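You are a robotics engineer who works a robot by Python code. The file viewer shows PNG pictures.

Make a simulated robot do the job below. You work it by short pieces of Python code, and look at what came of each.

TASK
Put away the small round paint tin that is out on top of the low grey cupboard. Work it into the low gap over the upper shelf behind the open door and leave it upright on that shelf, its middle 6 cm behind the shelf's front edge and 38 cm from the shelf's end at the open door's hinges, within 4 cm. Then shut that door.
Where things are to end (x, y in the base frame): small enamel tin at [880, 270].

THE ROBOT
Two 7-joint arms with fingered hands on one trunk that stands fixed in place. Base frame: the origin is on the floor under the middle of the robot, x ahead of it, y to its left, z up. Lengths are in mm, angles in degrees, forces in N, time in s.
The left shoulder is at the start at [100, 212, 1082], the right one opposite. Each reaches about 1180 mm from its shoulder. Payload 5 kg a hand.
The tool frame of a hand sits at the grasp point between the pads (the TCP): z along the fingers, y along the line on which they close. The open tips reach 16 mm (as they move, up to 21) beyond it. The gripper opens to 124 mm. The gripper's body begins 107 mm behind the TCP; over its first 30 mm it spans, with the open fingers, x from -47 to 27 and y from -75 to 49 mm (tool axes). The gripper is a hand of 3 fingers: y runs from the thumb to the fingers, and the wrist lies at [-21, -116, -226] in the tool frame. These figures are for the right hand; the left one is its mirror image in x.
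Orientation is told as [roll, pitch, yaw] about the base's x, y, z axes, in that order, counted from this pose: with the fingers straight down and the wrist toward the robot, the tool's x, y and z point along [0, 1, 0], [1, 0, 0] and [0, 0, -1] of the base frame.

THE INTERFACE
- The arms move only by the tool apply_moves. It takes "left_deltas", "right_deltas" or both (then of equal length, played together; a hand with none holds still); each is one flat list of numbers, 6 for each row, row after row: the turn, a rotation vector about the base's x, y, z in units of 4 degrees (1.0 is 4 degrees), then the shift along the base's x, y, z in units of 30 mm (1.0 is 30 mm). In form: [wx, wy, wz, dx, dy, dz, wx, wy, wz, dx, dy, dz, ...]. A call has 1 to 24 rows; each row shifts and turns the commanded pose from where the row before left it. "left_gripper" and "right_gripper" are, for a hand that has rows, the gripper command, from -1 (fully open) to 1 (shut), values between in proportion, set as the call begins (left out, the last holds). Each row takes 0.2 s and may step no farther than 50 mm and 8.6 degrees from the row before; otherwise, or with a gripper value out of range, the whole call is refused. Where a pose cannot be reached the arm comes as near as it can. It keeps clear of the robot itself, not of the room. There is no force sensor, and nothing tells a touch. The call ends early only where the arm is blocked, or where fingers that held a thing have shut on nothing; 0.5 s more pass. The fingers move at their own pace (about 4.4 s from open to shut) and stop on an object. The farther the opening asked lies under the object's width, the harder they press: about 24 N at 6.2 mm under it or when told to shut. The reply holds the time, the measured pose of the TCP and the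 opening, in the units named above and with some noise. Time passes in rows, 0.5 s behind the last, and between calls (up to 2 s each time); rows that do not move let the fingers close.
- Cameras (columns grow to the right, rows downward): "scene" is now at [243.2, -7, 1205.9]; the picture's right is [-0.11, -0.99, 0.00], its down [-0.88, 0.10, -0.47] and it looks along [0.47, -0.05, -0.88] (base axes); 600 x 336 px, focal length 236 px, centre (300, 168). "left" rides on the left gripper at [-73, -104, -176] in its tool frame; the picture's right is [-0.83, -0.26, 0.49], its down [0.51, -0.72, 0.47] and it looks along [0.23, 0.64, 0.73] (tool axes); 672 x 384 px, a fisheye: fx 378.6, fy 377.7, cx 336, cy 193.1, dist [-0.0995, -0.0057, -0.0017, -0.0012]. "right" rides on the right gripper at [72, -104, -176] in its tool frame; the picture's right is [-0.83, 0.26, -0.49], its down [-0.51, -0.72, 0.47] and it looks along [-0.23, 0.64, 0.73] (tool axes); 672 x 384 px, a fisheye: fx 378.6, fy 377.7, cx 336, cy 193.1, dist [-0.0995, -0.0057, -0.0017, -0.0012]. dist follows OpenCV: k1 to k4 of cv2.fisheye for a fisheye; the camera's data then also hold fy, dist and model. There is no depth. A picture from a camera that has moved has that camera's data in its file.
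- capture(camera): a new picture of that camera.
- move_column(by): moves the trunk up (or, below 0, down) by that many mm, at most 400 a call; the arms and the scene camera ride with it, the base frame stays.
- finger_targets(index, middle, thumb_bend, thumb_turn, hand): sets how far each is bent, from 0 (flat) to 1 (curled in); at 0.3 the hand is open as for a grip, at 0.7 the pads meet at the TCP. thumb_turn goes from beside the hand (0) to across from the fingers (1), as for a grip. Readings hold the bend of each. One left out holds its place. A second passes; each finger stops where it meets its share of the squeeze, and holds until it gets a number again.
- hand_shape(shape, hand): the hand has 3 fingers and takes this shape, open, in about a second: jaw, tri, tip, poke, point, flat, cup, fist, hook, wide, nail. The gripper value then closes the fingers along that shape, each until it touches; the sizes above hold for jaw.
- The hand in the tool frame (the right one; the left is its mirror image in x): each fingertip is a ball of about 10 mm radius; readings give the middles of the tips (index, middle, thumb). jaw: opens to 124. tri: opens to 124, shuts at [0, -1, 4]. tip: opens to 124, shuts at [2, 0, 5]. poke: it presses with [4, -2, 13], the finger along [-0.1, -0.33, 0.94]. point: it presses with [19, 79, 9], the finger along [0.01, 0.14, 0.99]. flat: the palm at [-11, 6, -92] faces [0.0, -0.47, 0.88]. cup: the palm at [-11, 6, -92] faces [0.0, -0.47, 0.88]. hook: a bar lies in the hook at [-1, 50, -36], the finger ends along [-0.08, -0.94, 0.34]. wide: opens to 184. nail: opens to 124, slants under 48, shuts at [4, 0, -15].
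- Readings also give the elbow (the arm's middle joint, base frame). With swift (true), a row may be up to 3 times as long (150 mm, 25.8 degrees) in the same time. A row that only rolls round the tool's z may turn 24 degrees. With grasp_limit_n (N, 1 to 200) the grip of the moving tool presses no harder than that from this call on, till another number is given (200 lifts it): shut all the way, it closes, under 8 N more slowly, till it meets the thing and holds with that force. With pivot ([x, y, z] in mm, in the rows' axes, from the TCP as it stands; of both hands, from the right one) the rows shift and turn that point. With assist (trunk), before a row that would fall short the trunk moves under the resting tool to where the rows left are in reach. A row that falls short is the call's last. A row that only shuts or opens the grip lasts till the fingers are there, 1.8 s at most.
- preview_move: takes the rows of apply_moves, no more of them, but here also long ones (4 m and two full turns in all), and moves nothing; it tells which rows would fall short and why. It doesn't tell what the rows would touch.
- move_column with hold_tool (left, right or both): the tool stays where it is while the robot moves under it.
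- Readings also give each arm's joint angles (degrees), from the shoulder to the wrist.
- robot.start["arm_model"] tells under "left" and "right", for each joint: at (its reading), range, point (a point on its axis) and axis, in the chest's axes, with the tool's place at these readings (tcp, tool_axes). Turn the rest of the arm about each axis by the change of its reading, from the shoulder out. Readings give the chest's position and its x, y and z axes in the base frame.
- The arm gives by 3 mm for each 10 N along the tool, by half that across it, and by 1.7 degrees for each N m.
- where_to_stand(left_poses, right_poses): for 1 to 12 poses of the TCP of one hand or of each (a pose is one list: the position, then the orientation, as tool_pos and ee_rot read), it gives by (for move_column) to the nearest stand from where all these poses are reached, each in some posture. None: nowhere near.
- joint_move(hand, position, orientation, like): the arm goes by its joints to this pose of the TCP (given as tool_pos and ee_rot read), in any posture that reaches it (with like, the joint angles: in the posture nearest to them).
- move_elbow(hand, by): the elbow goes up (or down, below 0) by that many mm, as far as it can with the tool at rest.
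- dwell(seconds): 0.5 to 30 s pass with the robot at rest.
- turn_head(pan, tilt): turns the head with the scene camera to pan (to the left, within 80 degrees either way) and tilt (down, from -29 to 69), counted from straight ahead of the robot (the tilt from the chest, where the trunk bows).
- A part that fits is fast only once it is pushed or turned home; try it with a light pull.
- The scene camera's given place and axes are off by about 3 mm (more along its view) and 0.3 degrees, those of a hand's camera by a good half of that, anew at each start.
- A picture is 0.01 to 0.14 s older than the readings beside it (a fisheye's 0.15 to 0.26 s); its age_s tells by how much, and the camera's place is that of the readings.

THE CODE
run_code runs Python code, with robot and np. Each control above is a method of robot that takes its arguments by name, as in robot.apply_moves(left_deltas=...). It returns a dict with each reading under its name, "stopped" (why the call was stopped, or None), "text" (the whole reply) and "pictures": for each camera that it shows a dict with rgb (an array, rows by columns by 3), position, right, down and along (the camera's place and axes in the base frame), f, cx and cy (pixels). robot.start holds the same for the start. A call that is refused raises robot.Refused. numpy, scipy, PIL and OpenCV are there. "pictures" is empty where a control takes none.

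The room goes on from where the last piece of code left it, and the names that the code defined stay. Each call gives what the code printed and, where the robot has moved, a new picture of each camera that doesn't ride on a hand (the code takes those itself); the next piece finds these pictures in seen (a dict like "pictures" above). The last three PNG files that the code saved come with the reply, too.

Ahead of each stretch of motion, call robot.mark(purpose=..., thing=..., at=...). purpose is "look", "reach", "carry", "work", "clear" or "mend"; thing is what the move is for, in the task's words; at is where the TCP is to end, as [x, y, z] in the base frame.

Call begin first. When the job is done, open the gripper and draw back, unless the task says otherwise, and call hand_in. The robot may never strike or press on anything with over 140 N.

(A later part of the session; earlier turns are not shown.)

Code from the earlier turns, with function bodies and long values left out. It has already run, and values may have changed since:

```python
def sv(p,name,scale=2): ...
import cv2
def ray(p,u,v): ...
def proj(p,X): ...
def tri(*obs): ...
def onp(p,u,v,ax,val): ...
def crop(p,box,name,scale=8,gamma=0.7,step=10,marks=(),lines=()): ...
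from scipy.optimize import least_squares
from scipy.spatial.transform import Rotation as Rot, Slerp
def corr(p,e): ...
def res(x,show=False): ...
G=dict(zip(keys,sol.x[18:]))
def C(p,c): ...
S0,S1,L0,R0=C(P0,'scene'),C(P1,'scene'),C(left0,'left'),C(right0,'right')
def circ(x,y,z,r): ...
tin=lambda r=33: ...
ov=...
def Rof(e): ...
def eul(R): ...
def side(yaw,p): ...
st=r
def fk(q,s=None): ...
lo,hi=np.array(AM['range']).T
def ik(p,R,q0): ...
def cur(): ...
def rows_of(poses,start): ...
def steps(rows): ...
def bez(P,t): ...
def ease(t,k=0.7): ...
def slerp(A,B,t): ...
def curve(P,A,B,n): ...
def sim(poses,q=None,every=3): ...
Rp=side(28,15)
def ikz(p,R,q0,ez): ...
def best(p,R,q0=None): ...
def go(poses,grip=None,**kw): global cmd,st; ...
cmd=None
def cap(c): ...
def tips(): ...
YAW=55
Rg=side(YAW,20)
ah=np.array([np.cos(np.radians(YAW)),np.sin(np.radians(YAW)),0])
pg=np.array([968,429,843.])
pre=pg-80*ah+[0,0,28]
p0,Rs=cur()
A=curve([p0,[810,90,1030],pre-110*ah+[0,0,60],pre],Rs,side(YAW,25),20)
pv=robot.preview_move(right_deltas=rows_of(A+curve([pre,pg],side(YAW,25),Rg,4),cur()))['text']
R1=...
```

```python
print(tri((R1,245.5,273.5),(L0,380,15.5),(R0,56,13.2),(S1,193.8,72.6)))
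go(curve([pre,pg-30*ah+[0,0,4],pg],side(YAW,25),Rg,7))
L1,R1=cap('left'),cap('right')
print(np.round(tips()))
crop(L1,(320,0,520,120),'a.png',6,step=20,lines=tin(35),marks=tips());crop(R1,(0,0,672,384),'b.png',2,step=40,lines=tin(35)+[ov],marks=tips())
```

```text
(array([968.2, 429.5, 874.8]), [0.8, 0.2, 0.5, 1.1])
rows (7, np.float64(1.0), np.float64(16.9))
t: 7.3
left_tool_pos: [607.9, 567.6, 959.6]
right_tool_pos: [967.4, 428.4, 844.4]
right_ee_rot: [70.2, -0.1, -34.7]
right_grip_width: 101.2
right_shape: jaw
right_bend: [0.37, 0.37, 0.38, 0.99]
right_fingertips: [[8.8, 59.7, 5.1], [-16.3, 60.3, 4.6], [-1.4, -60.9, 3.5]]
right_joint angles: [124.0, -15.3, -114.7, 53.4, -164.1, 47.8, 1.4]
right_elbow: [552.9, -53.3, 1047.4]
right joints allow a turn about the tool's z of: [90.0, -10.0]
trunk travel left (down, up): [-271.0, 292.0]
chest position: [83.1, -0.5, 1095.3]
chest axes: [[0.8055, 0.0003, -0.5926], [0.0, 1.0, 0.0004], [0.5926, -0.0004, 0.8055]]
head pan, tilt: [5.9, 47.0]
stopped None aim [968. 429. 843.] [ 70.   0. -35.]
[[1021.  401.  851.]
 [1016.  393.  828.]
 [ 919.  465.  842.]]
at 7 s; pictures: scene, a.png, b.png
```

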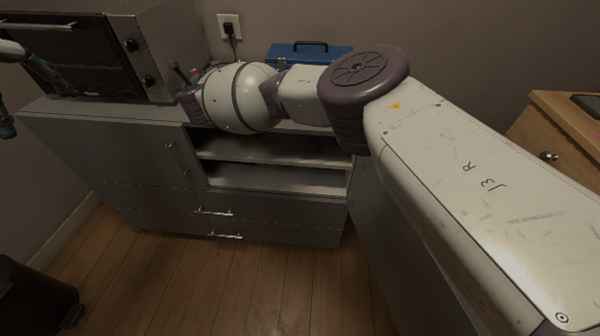

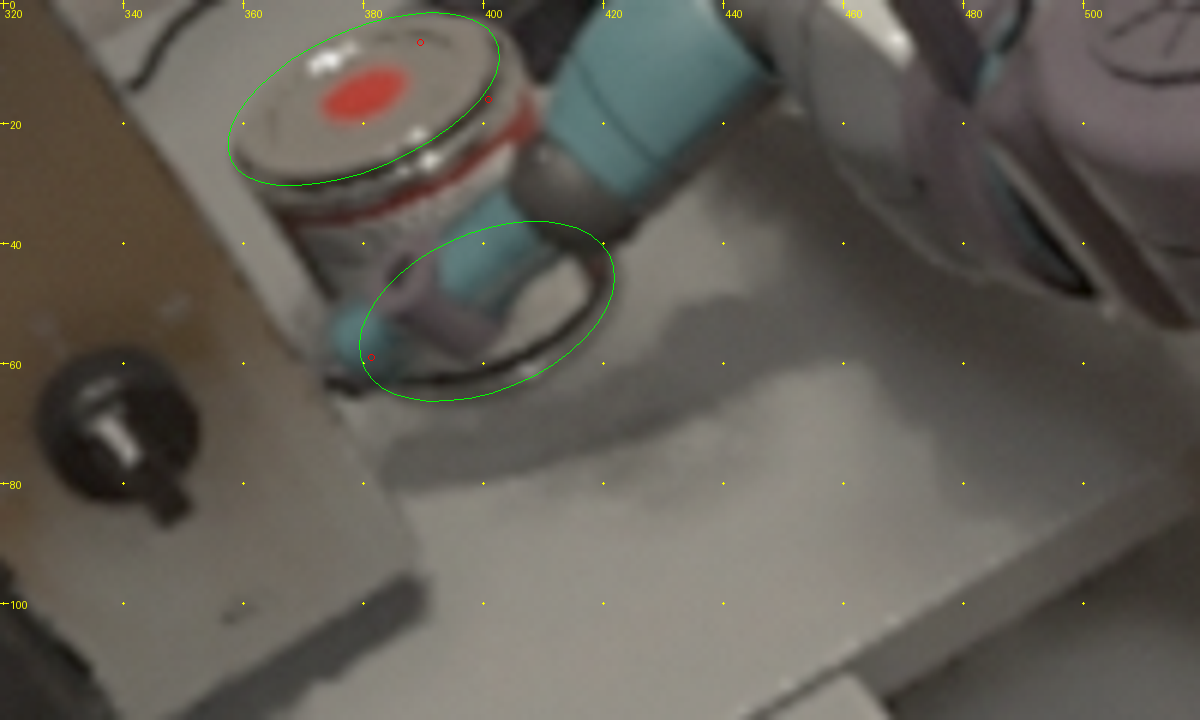

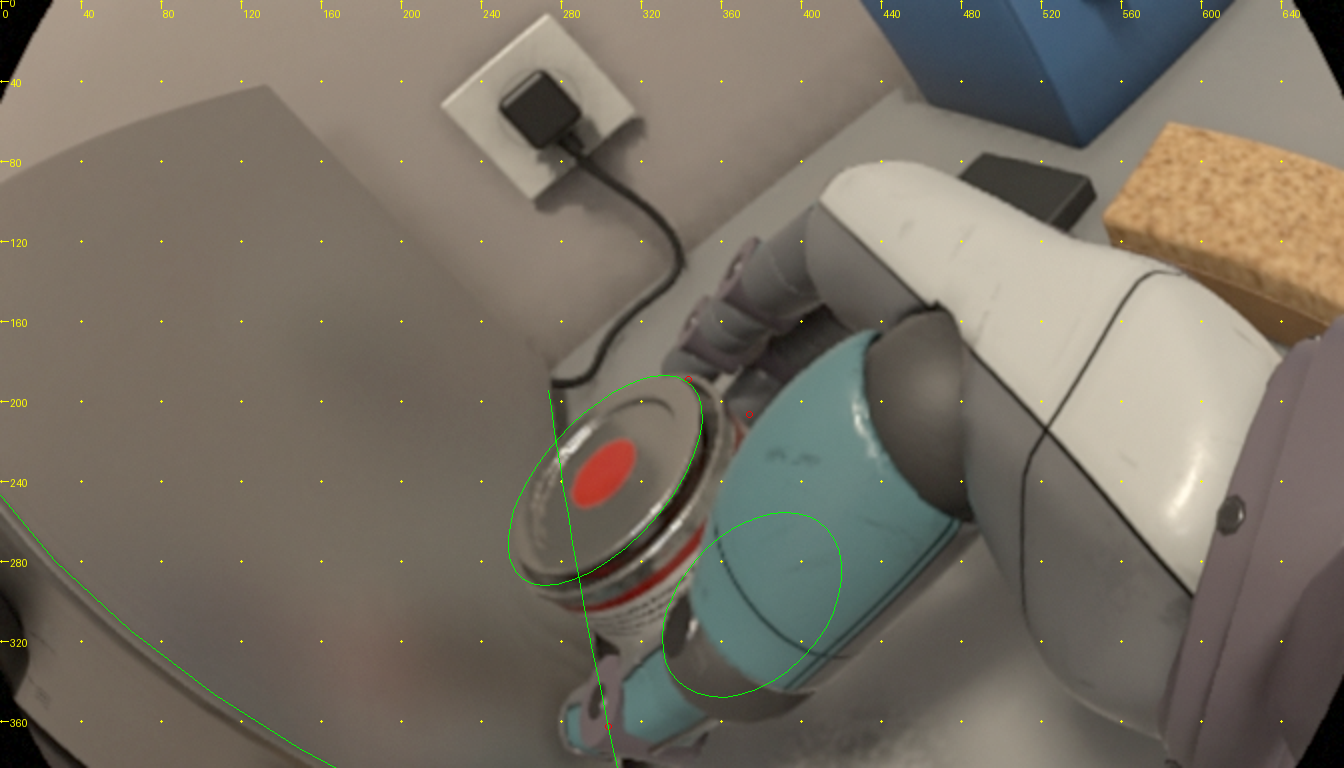

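```python
def red(p,X,rad=25):
    u,v=proj(p,X).round().astype(int);a=p['rgb'].astype(float);y0,x0=max(0,v-rad),max(0,u-rad)
    w=a[y0:v+rad,x0:u+rad];m=((w[...,0]>1.7*w[...,1])&(w[...,0]>1.7*w[...,2])&(w[...,0]>30)).astype(np.uint8)
    n,lab,stt,cen=cv2.connectedComponentsWithStats(m)
    if n<2:return None
    i=1+np.argmin(np.linalg.norm(cen[1:]+[x0,y0]-[u,v],axis=1));return (cen[i]+[x0,y0]).round(1),stt[i,4]
print(red(R1,[968,429,875]),red(L1,[968,429,875]))
go([cmd],1.0)
L2,R2=cap('left'),cap('right')
print(red(R2,[968,429,875]),red(L2,[968,429,875]))
print(np.round(tips()))
crop(L2,(320,0,520,120),'a.png',6,step=20,lines=tin(35),marks=tips());crop(R2,(160,100,520,384),'b.png',3,step=40,lines=tin(35),marks=tips())
```

```text
(array([301.4, 236.5]), np.int32(747)) (array([380.4,  15.4]), np.int32(98))
rows (1, np.float64(0.0), np.float64(0.0))
t: 9.8
left_tool_pos: [607.9, 568.1, 959.3]
right_tool_pos: [967.8, 430.3, 843.9]
right_ee_rot: [70.1, -0.2, -35.0]
right_grip_width: 62.8
right_shape: jaw
right_bend: [0.51, 0.49, 0.49, 1.0]
right_fingertips: [[8.6, 40.0, 5.1], [-14.9, 41.9, 5.0], [0.3, -42.5, 3.7]]
right_joint angles: [123.8, -15.6, -114.7, 53.0, -163.9, 48.1, 1.2]
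right_elbow: [549.9, -52.5, 1046.8]
right joints allow a turn about the tool's z of: [90.0, -10.0]
trunk travel left (down, up): [-271.0, 292.0]
chest position: [83.2, 0.1, 1095.3]
chest axes: [[0.8055, 0.0, -0.5927], [0.0, 1.0, -0.0001], [0.5927, 0.0001, 0.8055]]
head pan, tilt: [5.9, 47.0]
stopped None aim [968. 429. 843.] [ 70.   0. -35.]
(array([304.1, 234.1]), np.int32(754)) (array([380.6,  15.6]), np.int32(102))
[[1005.  414.  850.]
 [1002.  406.  828.]
 [ 935.  458.  843.]]
at 10 s; pictures: scene, a.png, b.png
```

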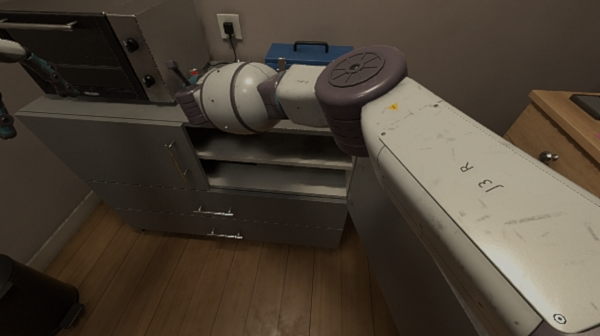

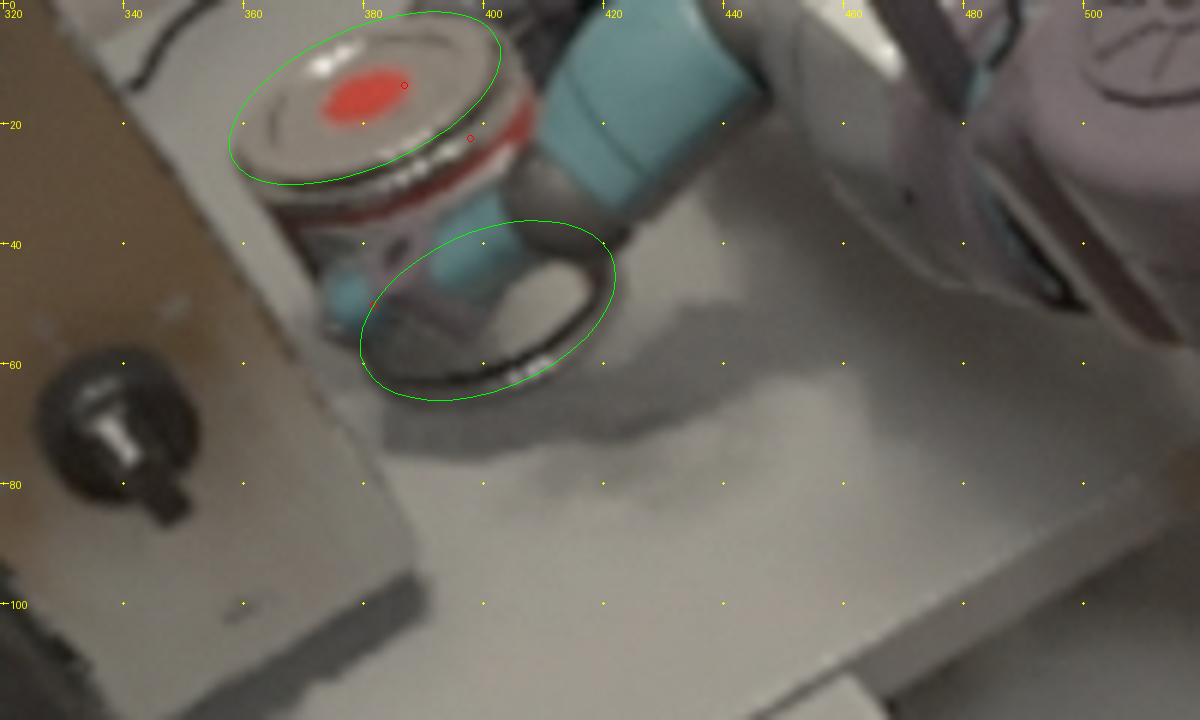

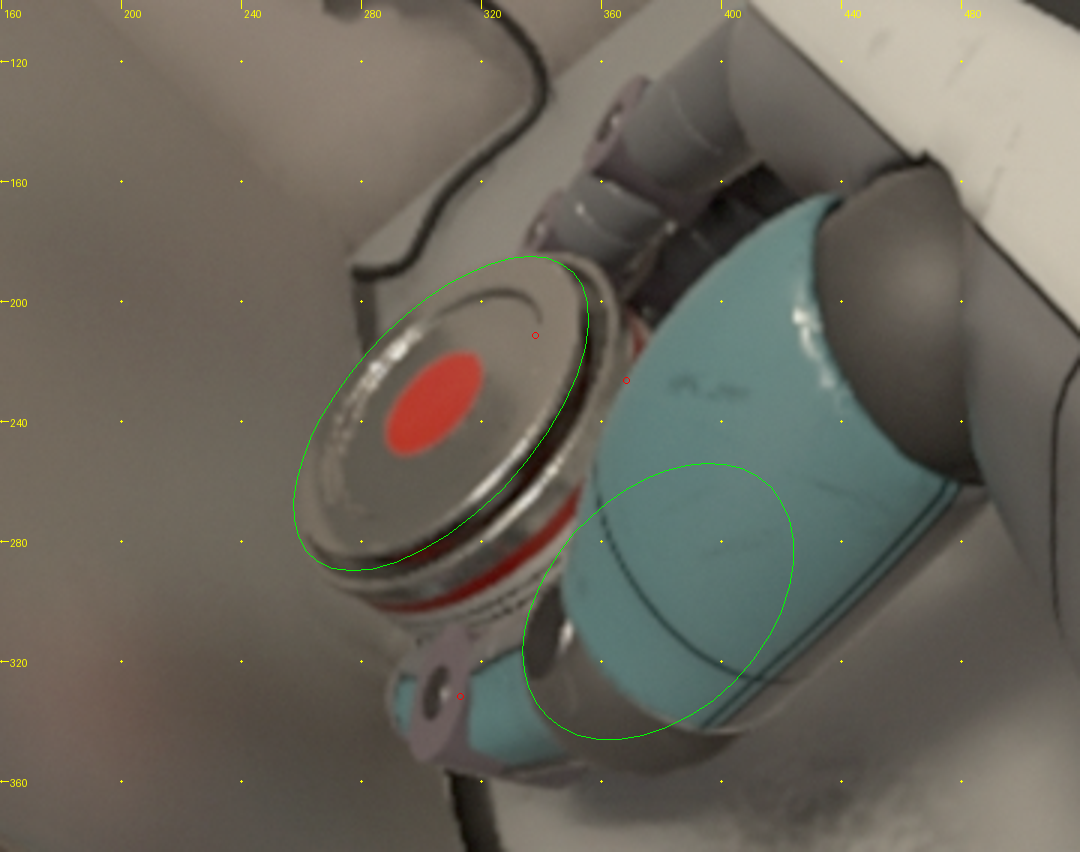

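```python
from scipy.interpolate import PchipInterpolator, CubicSpline
def spl(P,n,k=0.7):
    P=np.array(P,float);s_=np.r_[0,np.cumsum(np.linalg.norm(np.diff(P[:,:3],axis=0),axis=1))];f=PchipInterpolator(s_/s_[-1],P)
    return [f(ease(i/n,k)) for i in range(1,n+1)]
pG,RG=cur(); lid_t=RG.T@(np.array([968.2,429.5,874.8])-pG); base_t=RG.T@(np.array([968.2,429.5,802.5])-pG);print(lid_t,base_t)
W=spl([[968,429,843,55],[962,421,866,55],[900,378,880,49],[800,322,876,39],[742,288,838,32],[728,273,765,28],[738,270,708,27]],23)
B=[(w[:3],side(w[3],20)) for w in W]
print(min(np.hypot(max(0,805-(w[0]+36)),max(0,w[2]-41-803)) for w in W[3:]))
Rp=side(27,20)
pv=robot.preview_move(right_deltas=rows_of(B+[([880,270,695],Rp)],cmd))['text'];print(pv)
if pv.startswith('every row'):
    robot.mark(purpose='carry',thing='small round paint tin',at=[880,270,689])
    go(B)
    L3,R3,S3=cap('left'),cap('right'),cap('scene')
    def held():
        p,R=cur();a=p+R@lid_t;b=p+R@base_t;return a,[circ(*a,35),circ(*b,35)]
    def edges(): return [[[x,y,z] for y in range(-110,421,10)] for x,z in((G['xf'],G['zt']),(G['xf'],G['zu']),(G['xs'],G['zs']))]
    a,h=held();print(a,red(R3,a),proj(R3,a),red(L3,a),proj(L3,a))
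    crop(L3,(400,0,672,240),'a.png',4,step=20,lines=h+edges(),marks=tips());crop(R3,(0,0,672,384),'b.png',2,step=40,lines=h+edges());crop(S3,(150,100,380,230),'c.png',5,step=20,lines=h+edges())
```

```text
[ 28.90717997   0.8943783  -10.91718983] [-39.07523744   0.64200421  13.69210172]
19.385616391314965
every row is in reach
right fingertips at the last pose, as now bent (base frame): [[906.0, 239.0, 703.0], [899.0, 233.0, 681.0], [864.0, 311.0, 695.0]]
rows (23, np.float64(2.4), np.float64(27.3))
t: 14.8
left_tool_pos: [608.2, 568.2, 959.4]
right_tool_pos: [738.9, 271.2, 710.2]
right_ee_rot: [70.3, 0.0, -62.7]
right_grip_width: 61.9
right_shape: jaw
right_bend: [0.51, 0.49, 0.51, 1.0]
right_fingertips: [[8.0, 39.6, 4.8], [-16.4, 41.8, 4.7], [-0.2, -43.0, 3.0]]
right_joint angles: [116.6, -8.9, -120.8, 90.7, -164.2, 104.3, 23.6]
right_elbow: [557.2, -107.4, 982.8]
right joints allow a turn about the tool's z of: [360.0, -40.0]
trunk travel left (down, up): [-271.0, 292.0]
chest position: [83.4, 0.2, 1095.3]
chest axes: [[0.8053, -0.0001, -0.5929], [0.0, 1.0, -0.0001], [0.5929, 0.0001, 0.8053]]
head pan, tilt: [5.9, 47.0]
stopped None aim [738. 270. 708.] [ 70.   0. -63.]
[738.83591622 270.16044071 741.0953914 ] (array([306. , 233.8]), np.int32(753)) [302.16025414 231.64779931] (array([582.6, 116.7]), np.int32(142)) [581.64772363 116.97415683]
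at 15 s; pictures: scene, a.png, b.png, c.png
```

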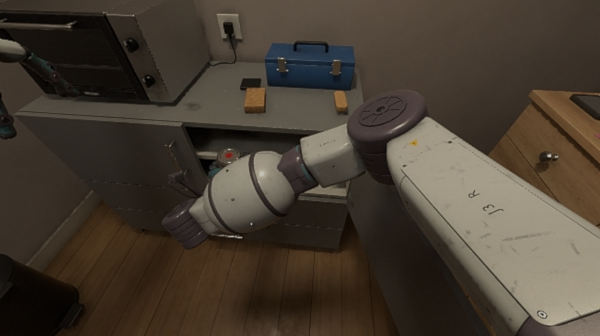

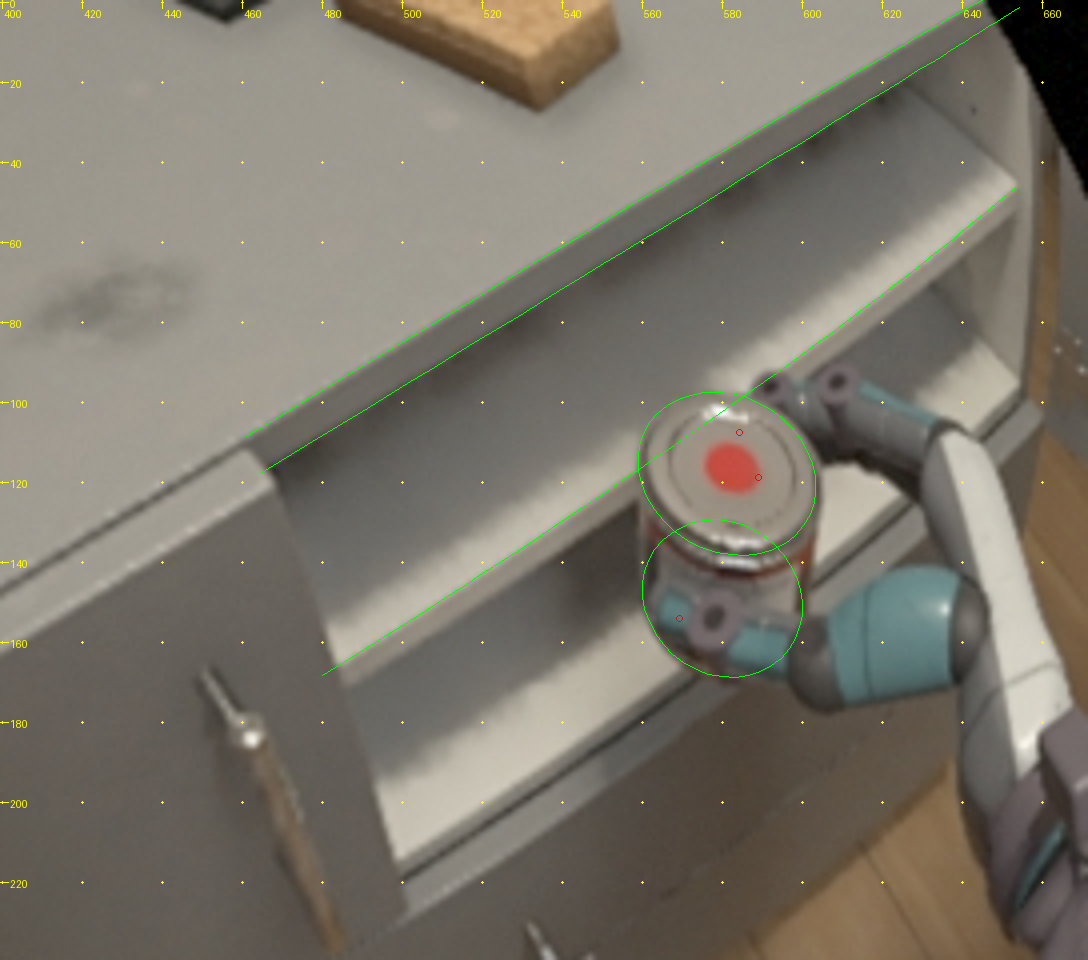

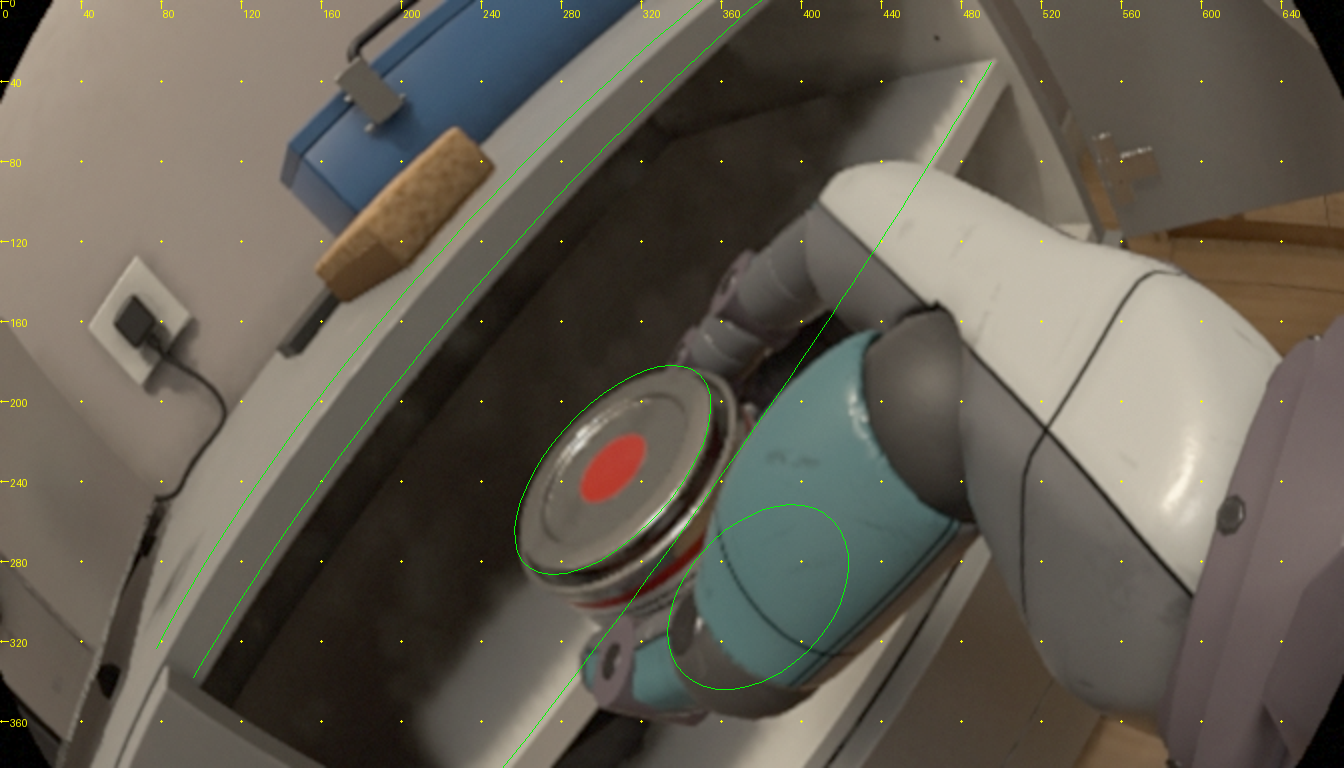

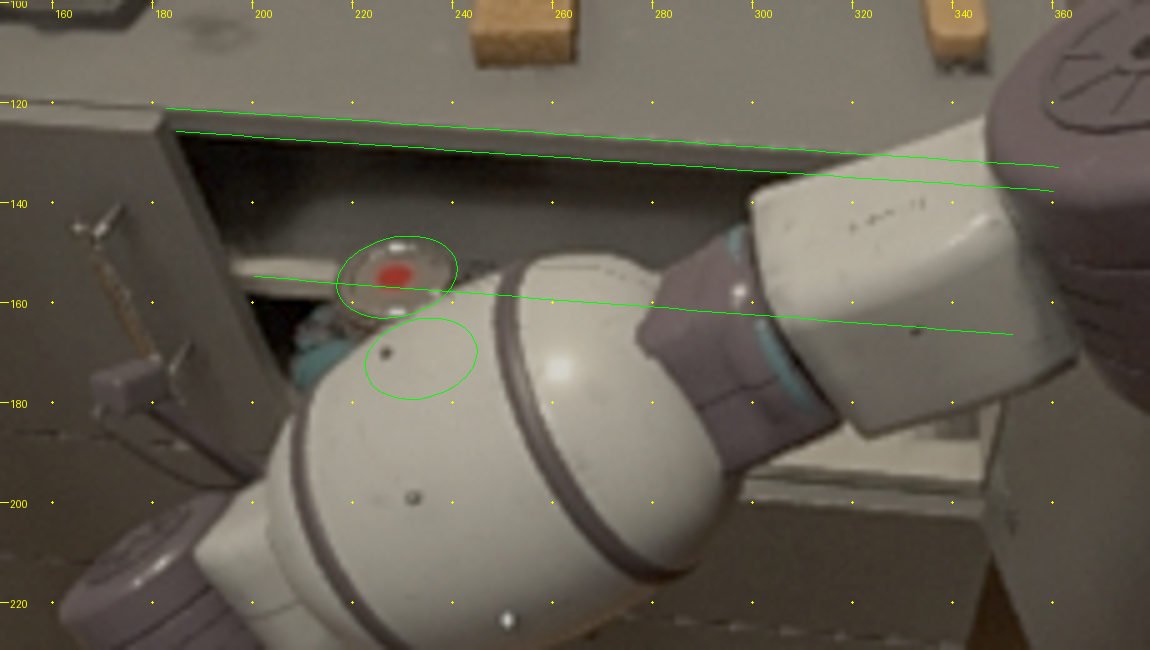

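```python
W=spl([[738,270,708],[775,270,702],[850,270,699],[875,270,696],[880,270,691]],12,0.85)
go([(w,Rp) for w in W])
L4,R4,S4=cap('left'),cap('right'),cap('scene')
a,h=held();print(a,red(R4,a),proj(R4,a),red(L4,a),proj(L4,a))
crop(L4,(470,30,640,170),'a.png',6,step=20,lines=h+edges(),marks=tips());crop(R4,(0,0,672,384),'b.png',2,step=40,lines=h+edges());crop(R3,(220,300,340,384),'c.png',8,step=10,lines=edges())
```

```text
rows (12, np.float64(0.0), np.float64(17.1))
t: 17.6
left_tool_pos: [607.7, 568.1, 959.5]
right_tool_pos: [880.1, 270.2, 694.4]
right_ee_rot: [70.1, -0.1, -63.0]
right_grip_width: 61.9
right_shape: jaw
right_bend: [0.51, 0.49, 0.51, 1.0]
right_fingertips: [[8.0, 39.6, 4.8], [-16.4, 41.8, 4.7], [-0.2, -43.0, 3.0]]
right_joint angles: [116.2, -10.4, -121.9, 70.3, -163.8, 86.2, 19.4]
right_elbow: [556.7, -95.2, 981.4]
right joints allow a turn about the tool's z of: [270.0, -30.0]
trunk travel left (down, up): [-271.0, 292.0]
chest position: [84.4, 0.4, 1093.8]
chest axes: [[0.8051, -0.0001, -0.5931], [0.0, 1.0, -0.0001], [0.5931, 0.0001, 0.8051]]
head pan, tilt: [5.9, 47.0]
stopped None aim [880. 270. 691.] [ 70.   0. -63.]
[880.10208524 269.25780181 725.2985802 ] (array([304. , 248.7]), np.int32(3)) [302.69403771 232.0554659 ] (array([530.5,  88.5]), np.int32(4)) [524.74931396  67.29314257]
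at 18 s; pictures: scene, a.png, b.png, c.png
```

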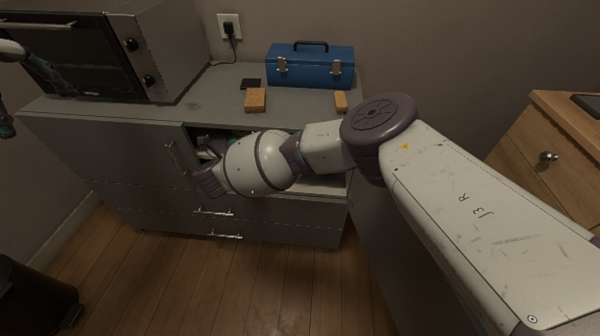

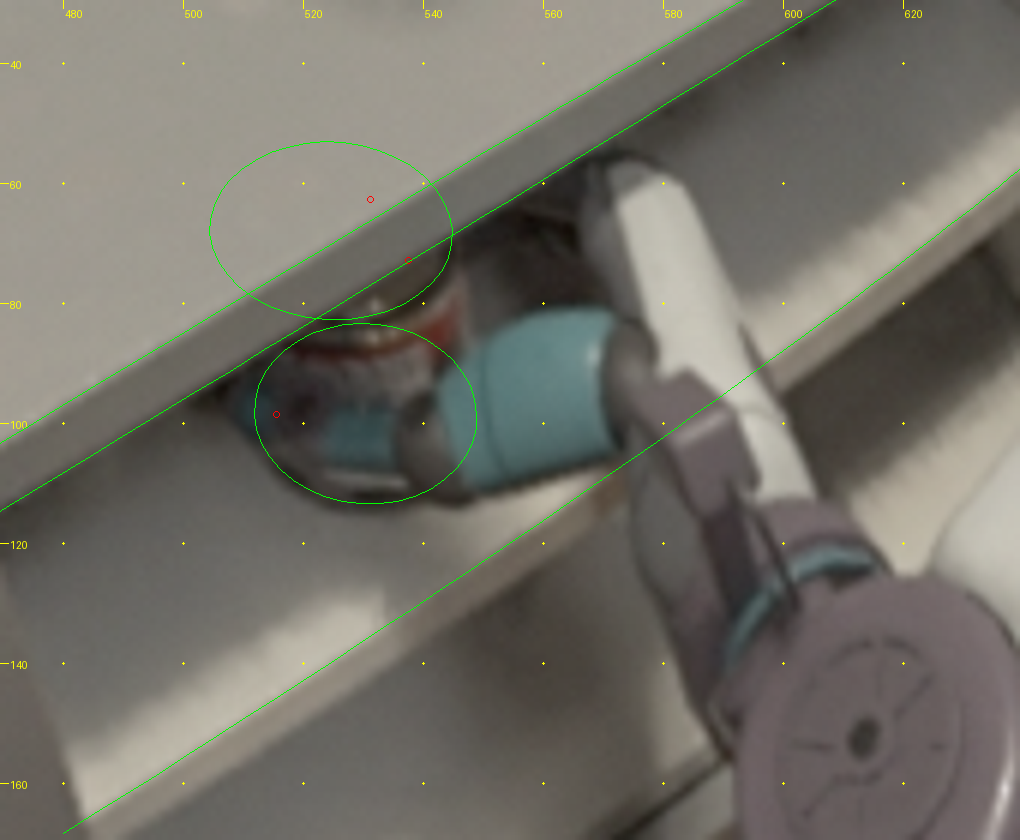

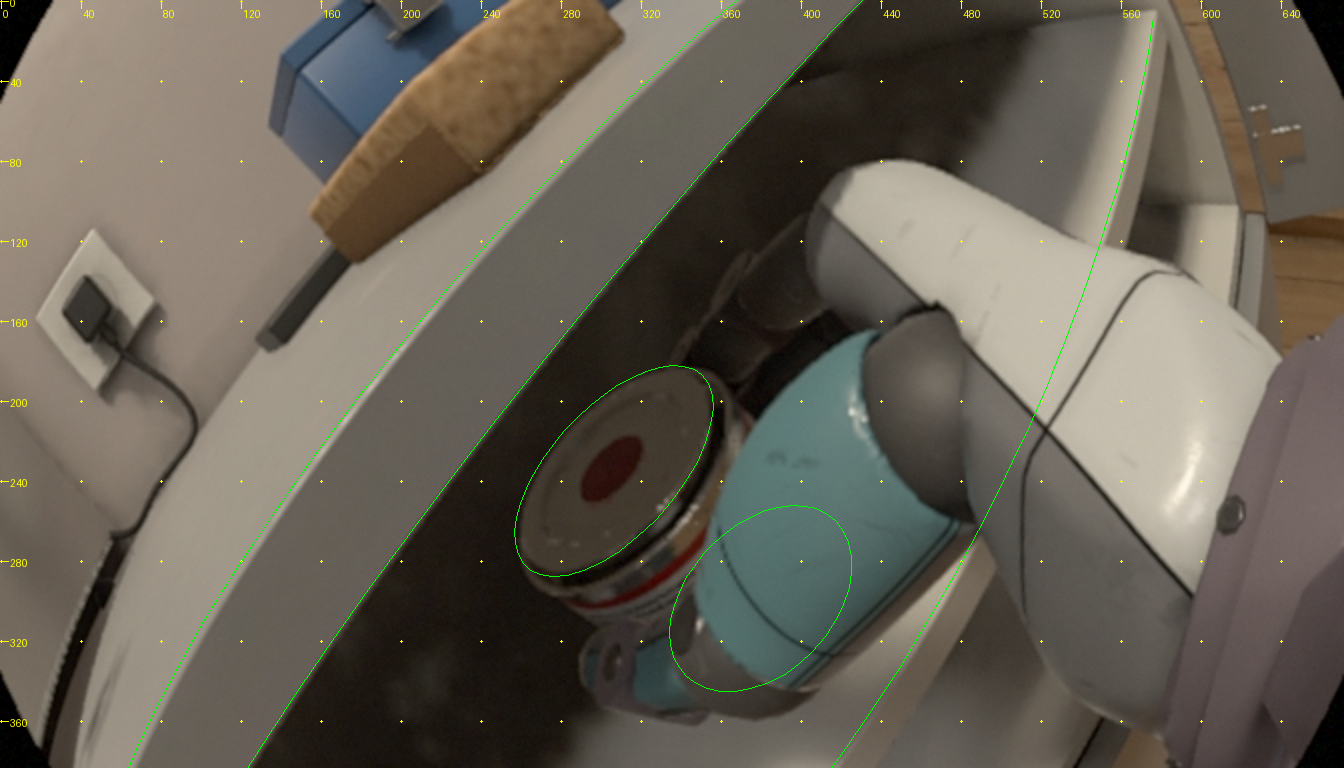

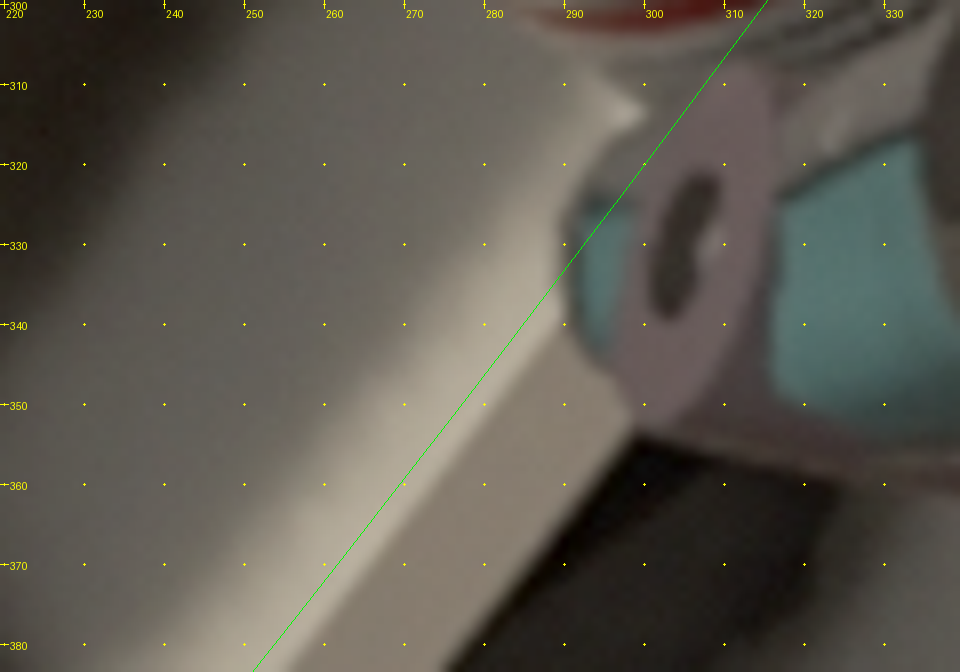

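```python
print([onp(R3,u,v,0,820) for u,v in((289,340),(256,382))])
go([([880,270,686.5],Rp),([880,270,684],Rp),([880,270,683],Rp)])
L5,R5=cap('left'),cap('right')
def red(p,X,rad=25):
    u,v=proj(p,X).round().astype(int);a=cv2.GaussianBlur(p['rgb'].astype(float),(0,0),1);y0,x0=max(0,v-rad),max(0,u-rad)
    w=a[y0:v+rad,x0:u+rad];m=((w[...,0]>1.7*w[...,1])&(w[...,0]>1.7*w[...,2])).astype(np.uint8)
    n,lab,stt,cen=cv2.connectedComponentsWithStats(m)
    if n<2:return None
    i=1+np.argmax(stt[1:,4]);return (cen[i]+[x0,y0]).round(1),stt[i,4]
a,h=held();print(a,red(R4,a+[0,0,7]),red(R5,a),proj(R5,a))
crop(L4,(490,60,590,150),'a.png',9,gamma=.55,step=20);crop(L5,(490,60,590,150),'b.png',9,gamma=.55,step=20);crop(R5,(0,0,672,384),'c.png',2,step=40,lines=h+edges())
```

```text
[array([820. , 335. , 643.9]), array([820. , 385.4, 644.1])]
rows (3, np.float64(0.0), np.float64(4.5))
t: 18.3
left_tool_pos: [607.4, 568.2, 959.4]
right_tool_pos: [880.4, 270.6, 691.7]
right_ee_rot: [70.5, -0.4, -63.0]
right_grip_width: 61.7
right_shape: jaw
right_bend: [0.51, 0.49, 0.51, 0.99]
right_fingertips: [[9.1, 40.0, 5.4], [-14.9, 42.7, 5.7], [2.3, -43.3, 4.6]]
right_joint angles: [115.8, -10.5, -122.2, 69.8, -164.2, 86.1, 19.6]
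right_elbow: [554.8, -90.6, 979.3]
right joints allow a turn about the tool's z of: [270.0, -30.0]
trunk travel left (down, up): [-271.0, 292.0]
chest position: [82.4, 0.6, 1093.9]
chest axes: [[0.8059, 0.0002, -0.5921], [0.0, 1.0, 0.0003], [0.5921, -0.0002, 0.8059]]
head pan, tilt: [5.9, 47.0]
stopped None aim [880. 270. 683.] [ 70.   0. -63.]
[880.13646222 269.70401811 722.59883112] (array([305.3, 234.2]), np.int32(640)) (array([303.2, 232.8]), np.int32(624)) [301.18760597 234.30228943]
at 18 s; pictures: scene, a.png, b.png, c.png
```

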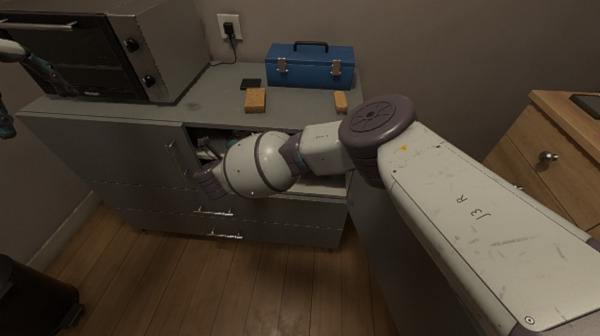

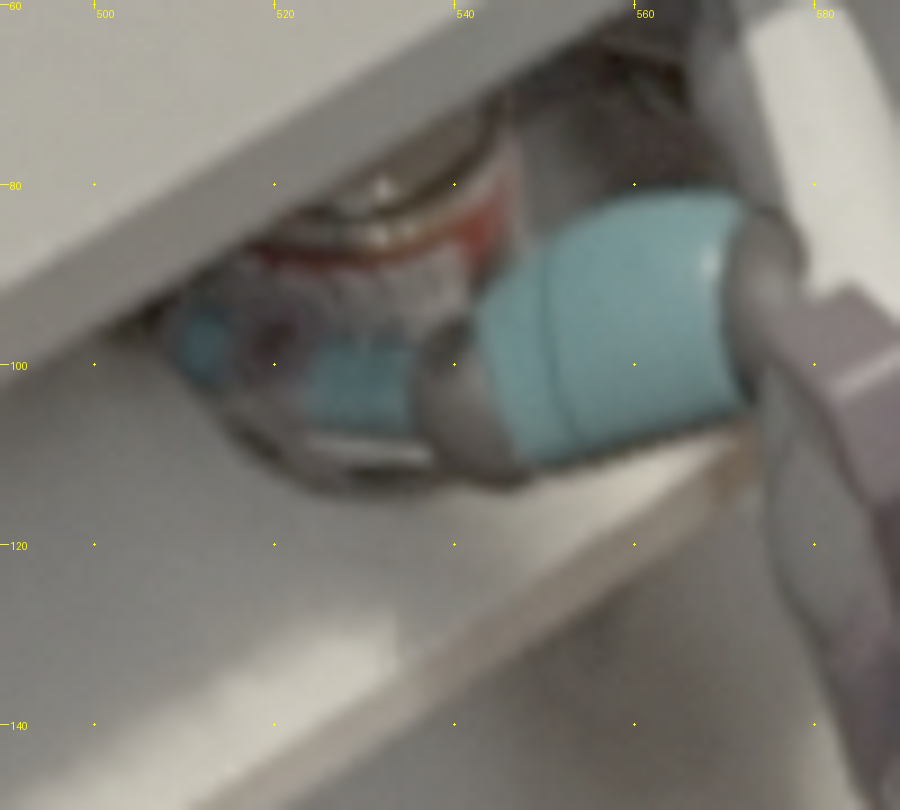

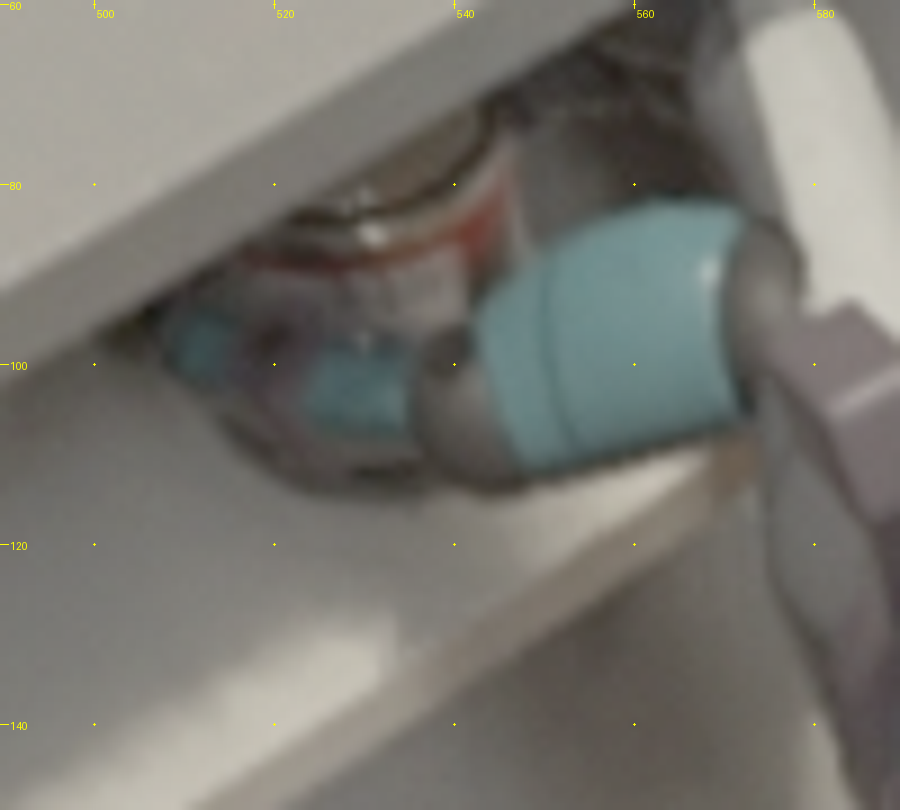

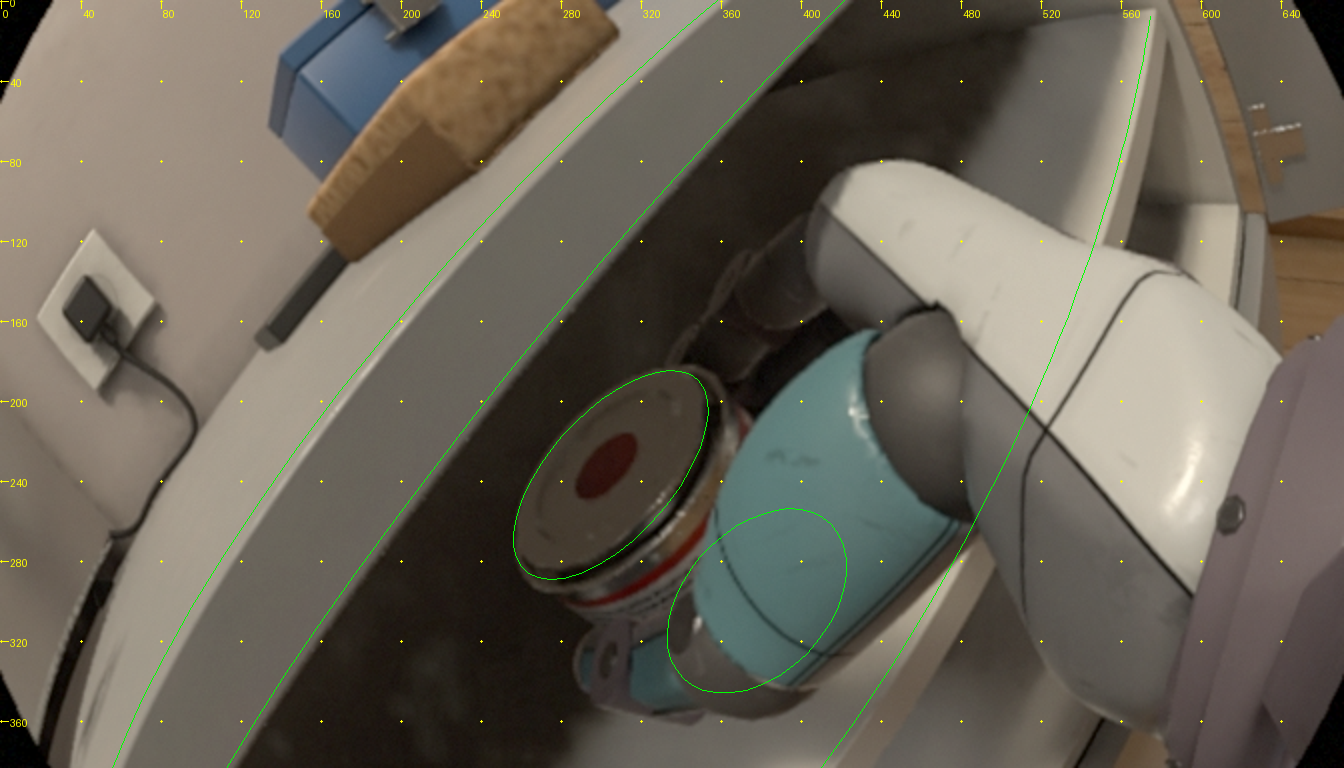

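```python
ap=np.array([np.cos(np.radians(27)),np.sin(np.radians(27)),0])
out=np.array([880,270,700.])-155*ap
robot.mark(purpose='clear',thing='small round paint tin',at=[float(x) for x in out])
go([([880,270,689],Rp)]*7,-0.62)
if st['right_grip_width']>88:
    go(curve([[880,270,689],np.array([880,270,698.])-60*ap,out],Rp,Rp,9))
L6,R6,S6=cap('left'),cap('right'),cap('scene')
T=[circ(880,270,649,35),circ(880,270,722,35)]
print(red(R6,[880,270,722]),proj(R6,[880,270,722]))
crop(L6,(470,30,640,170),'a.png',6,gamma=.6,step=20,lines=T+edges());crop(R6,(0,0,672,384),'b.png',2,step=40,lines=T+edges())
```

```text
rows (7, np.float64(0.0), np.float64(6.0))
t: 19.8
left_tool_pos: [607.4, 568.7, 957.6]
right_tool_pos: [880.8, 270.7, 691.2]
right_ee_rot: [70.1, 0.0, -62.9]
right_grip_width: 99.9
right_shape: jaw
right_bend: [0.38, 0.37, 0.39, 0.99]
right_fingertips: [[8.5, 59.7, 4.5], [-15.1, 59.7, 5.0], [-0.3, -60.4, 2.9]]
right_joint angles: [116.0, -10.4, -122.0, 70.1, -163.9, 86.1, 19.5]
right_elbow: [553.5, -96.2, 981.0]
right joints allow a turn about the tool's z of: [270.0, -30.0]
trunk travel left (down, up): [-271.0, 292.0]
chest position: [84.0, -0.2, 1093.7]
chest axes: [[0.805, 0.0, -0.5932], [0.0, 1.0, 0.0], [0.5932, 0.0, 0.805]]
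head pan, tilt: [5.9, 47.0]
stopped None aim [880. 270. 689.] [ 70.   0. -63.]
rows (9, np.float64(0.0), np.float64(23.8))
t: 22.0
left_tool_pos: [607.4, 568.8, 957.6]
right_tool_pos: [744.1, 200.3, 701.6]
right_ee_rot: [70.1, 0.0, -62.9]
right_grip_width: 100.0
right_shape: jaw
right_bend: [0.38, 0.38, 0.38, 0.99]
right_fingertips: [[8.5, 59.7, 4.5], [-15.1, 59.7, 5.0], [-0.3, -60.4, 2.9]]
right_joint angles: [119.5, -3.1, -124.8, 97.9, -163.9, 104.1, 28.2]
right_elbow: [571.9, -158.0, 1006.6]
right joints allow a turn about the tool's z of: [290.0, -30.0]
trunk travel left (down, up): [-271.0, 292.0]
chest position: [84.0, -0.1, 1093.9]
chest axes: [[0.8051, -0.0001, -0.5931], [0.0001, 1.0, -0.0001], [0.5931, 0.0001, 0.8051]]
head pan, tilt: [5.9, 47.0]
stopped None aim [741.9 199.6 700. ] [ 70.   0. -63.]
(array([209.9, 290.5]), np.int32(125)) [191.40900905 275.14420001]
at 22 s; pictures: scene, a.png, b.png
```

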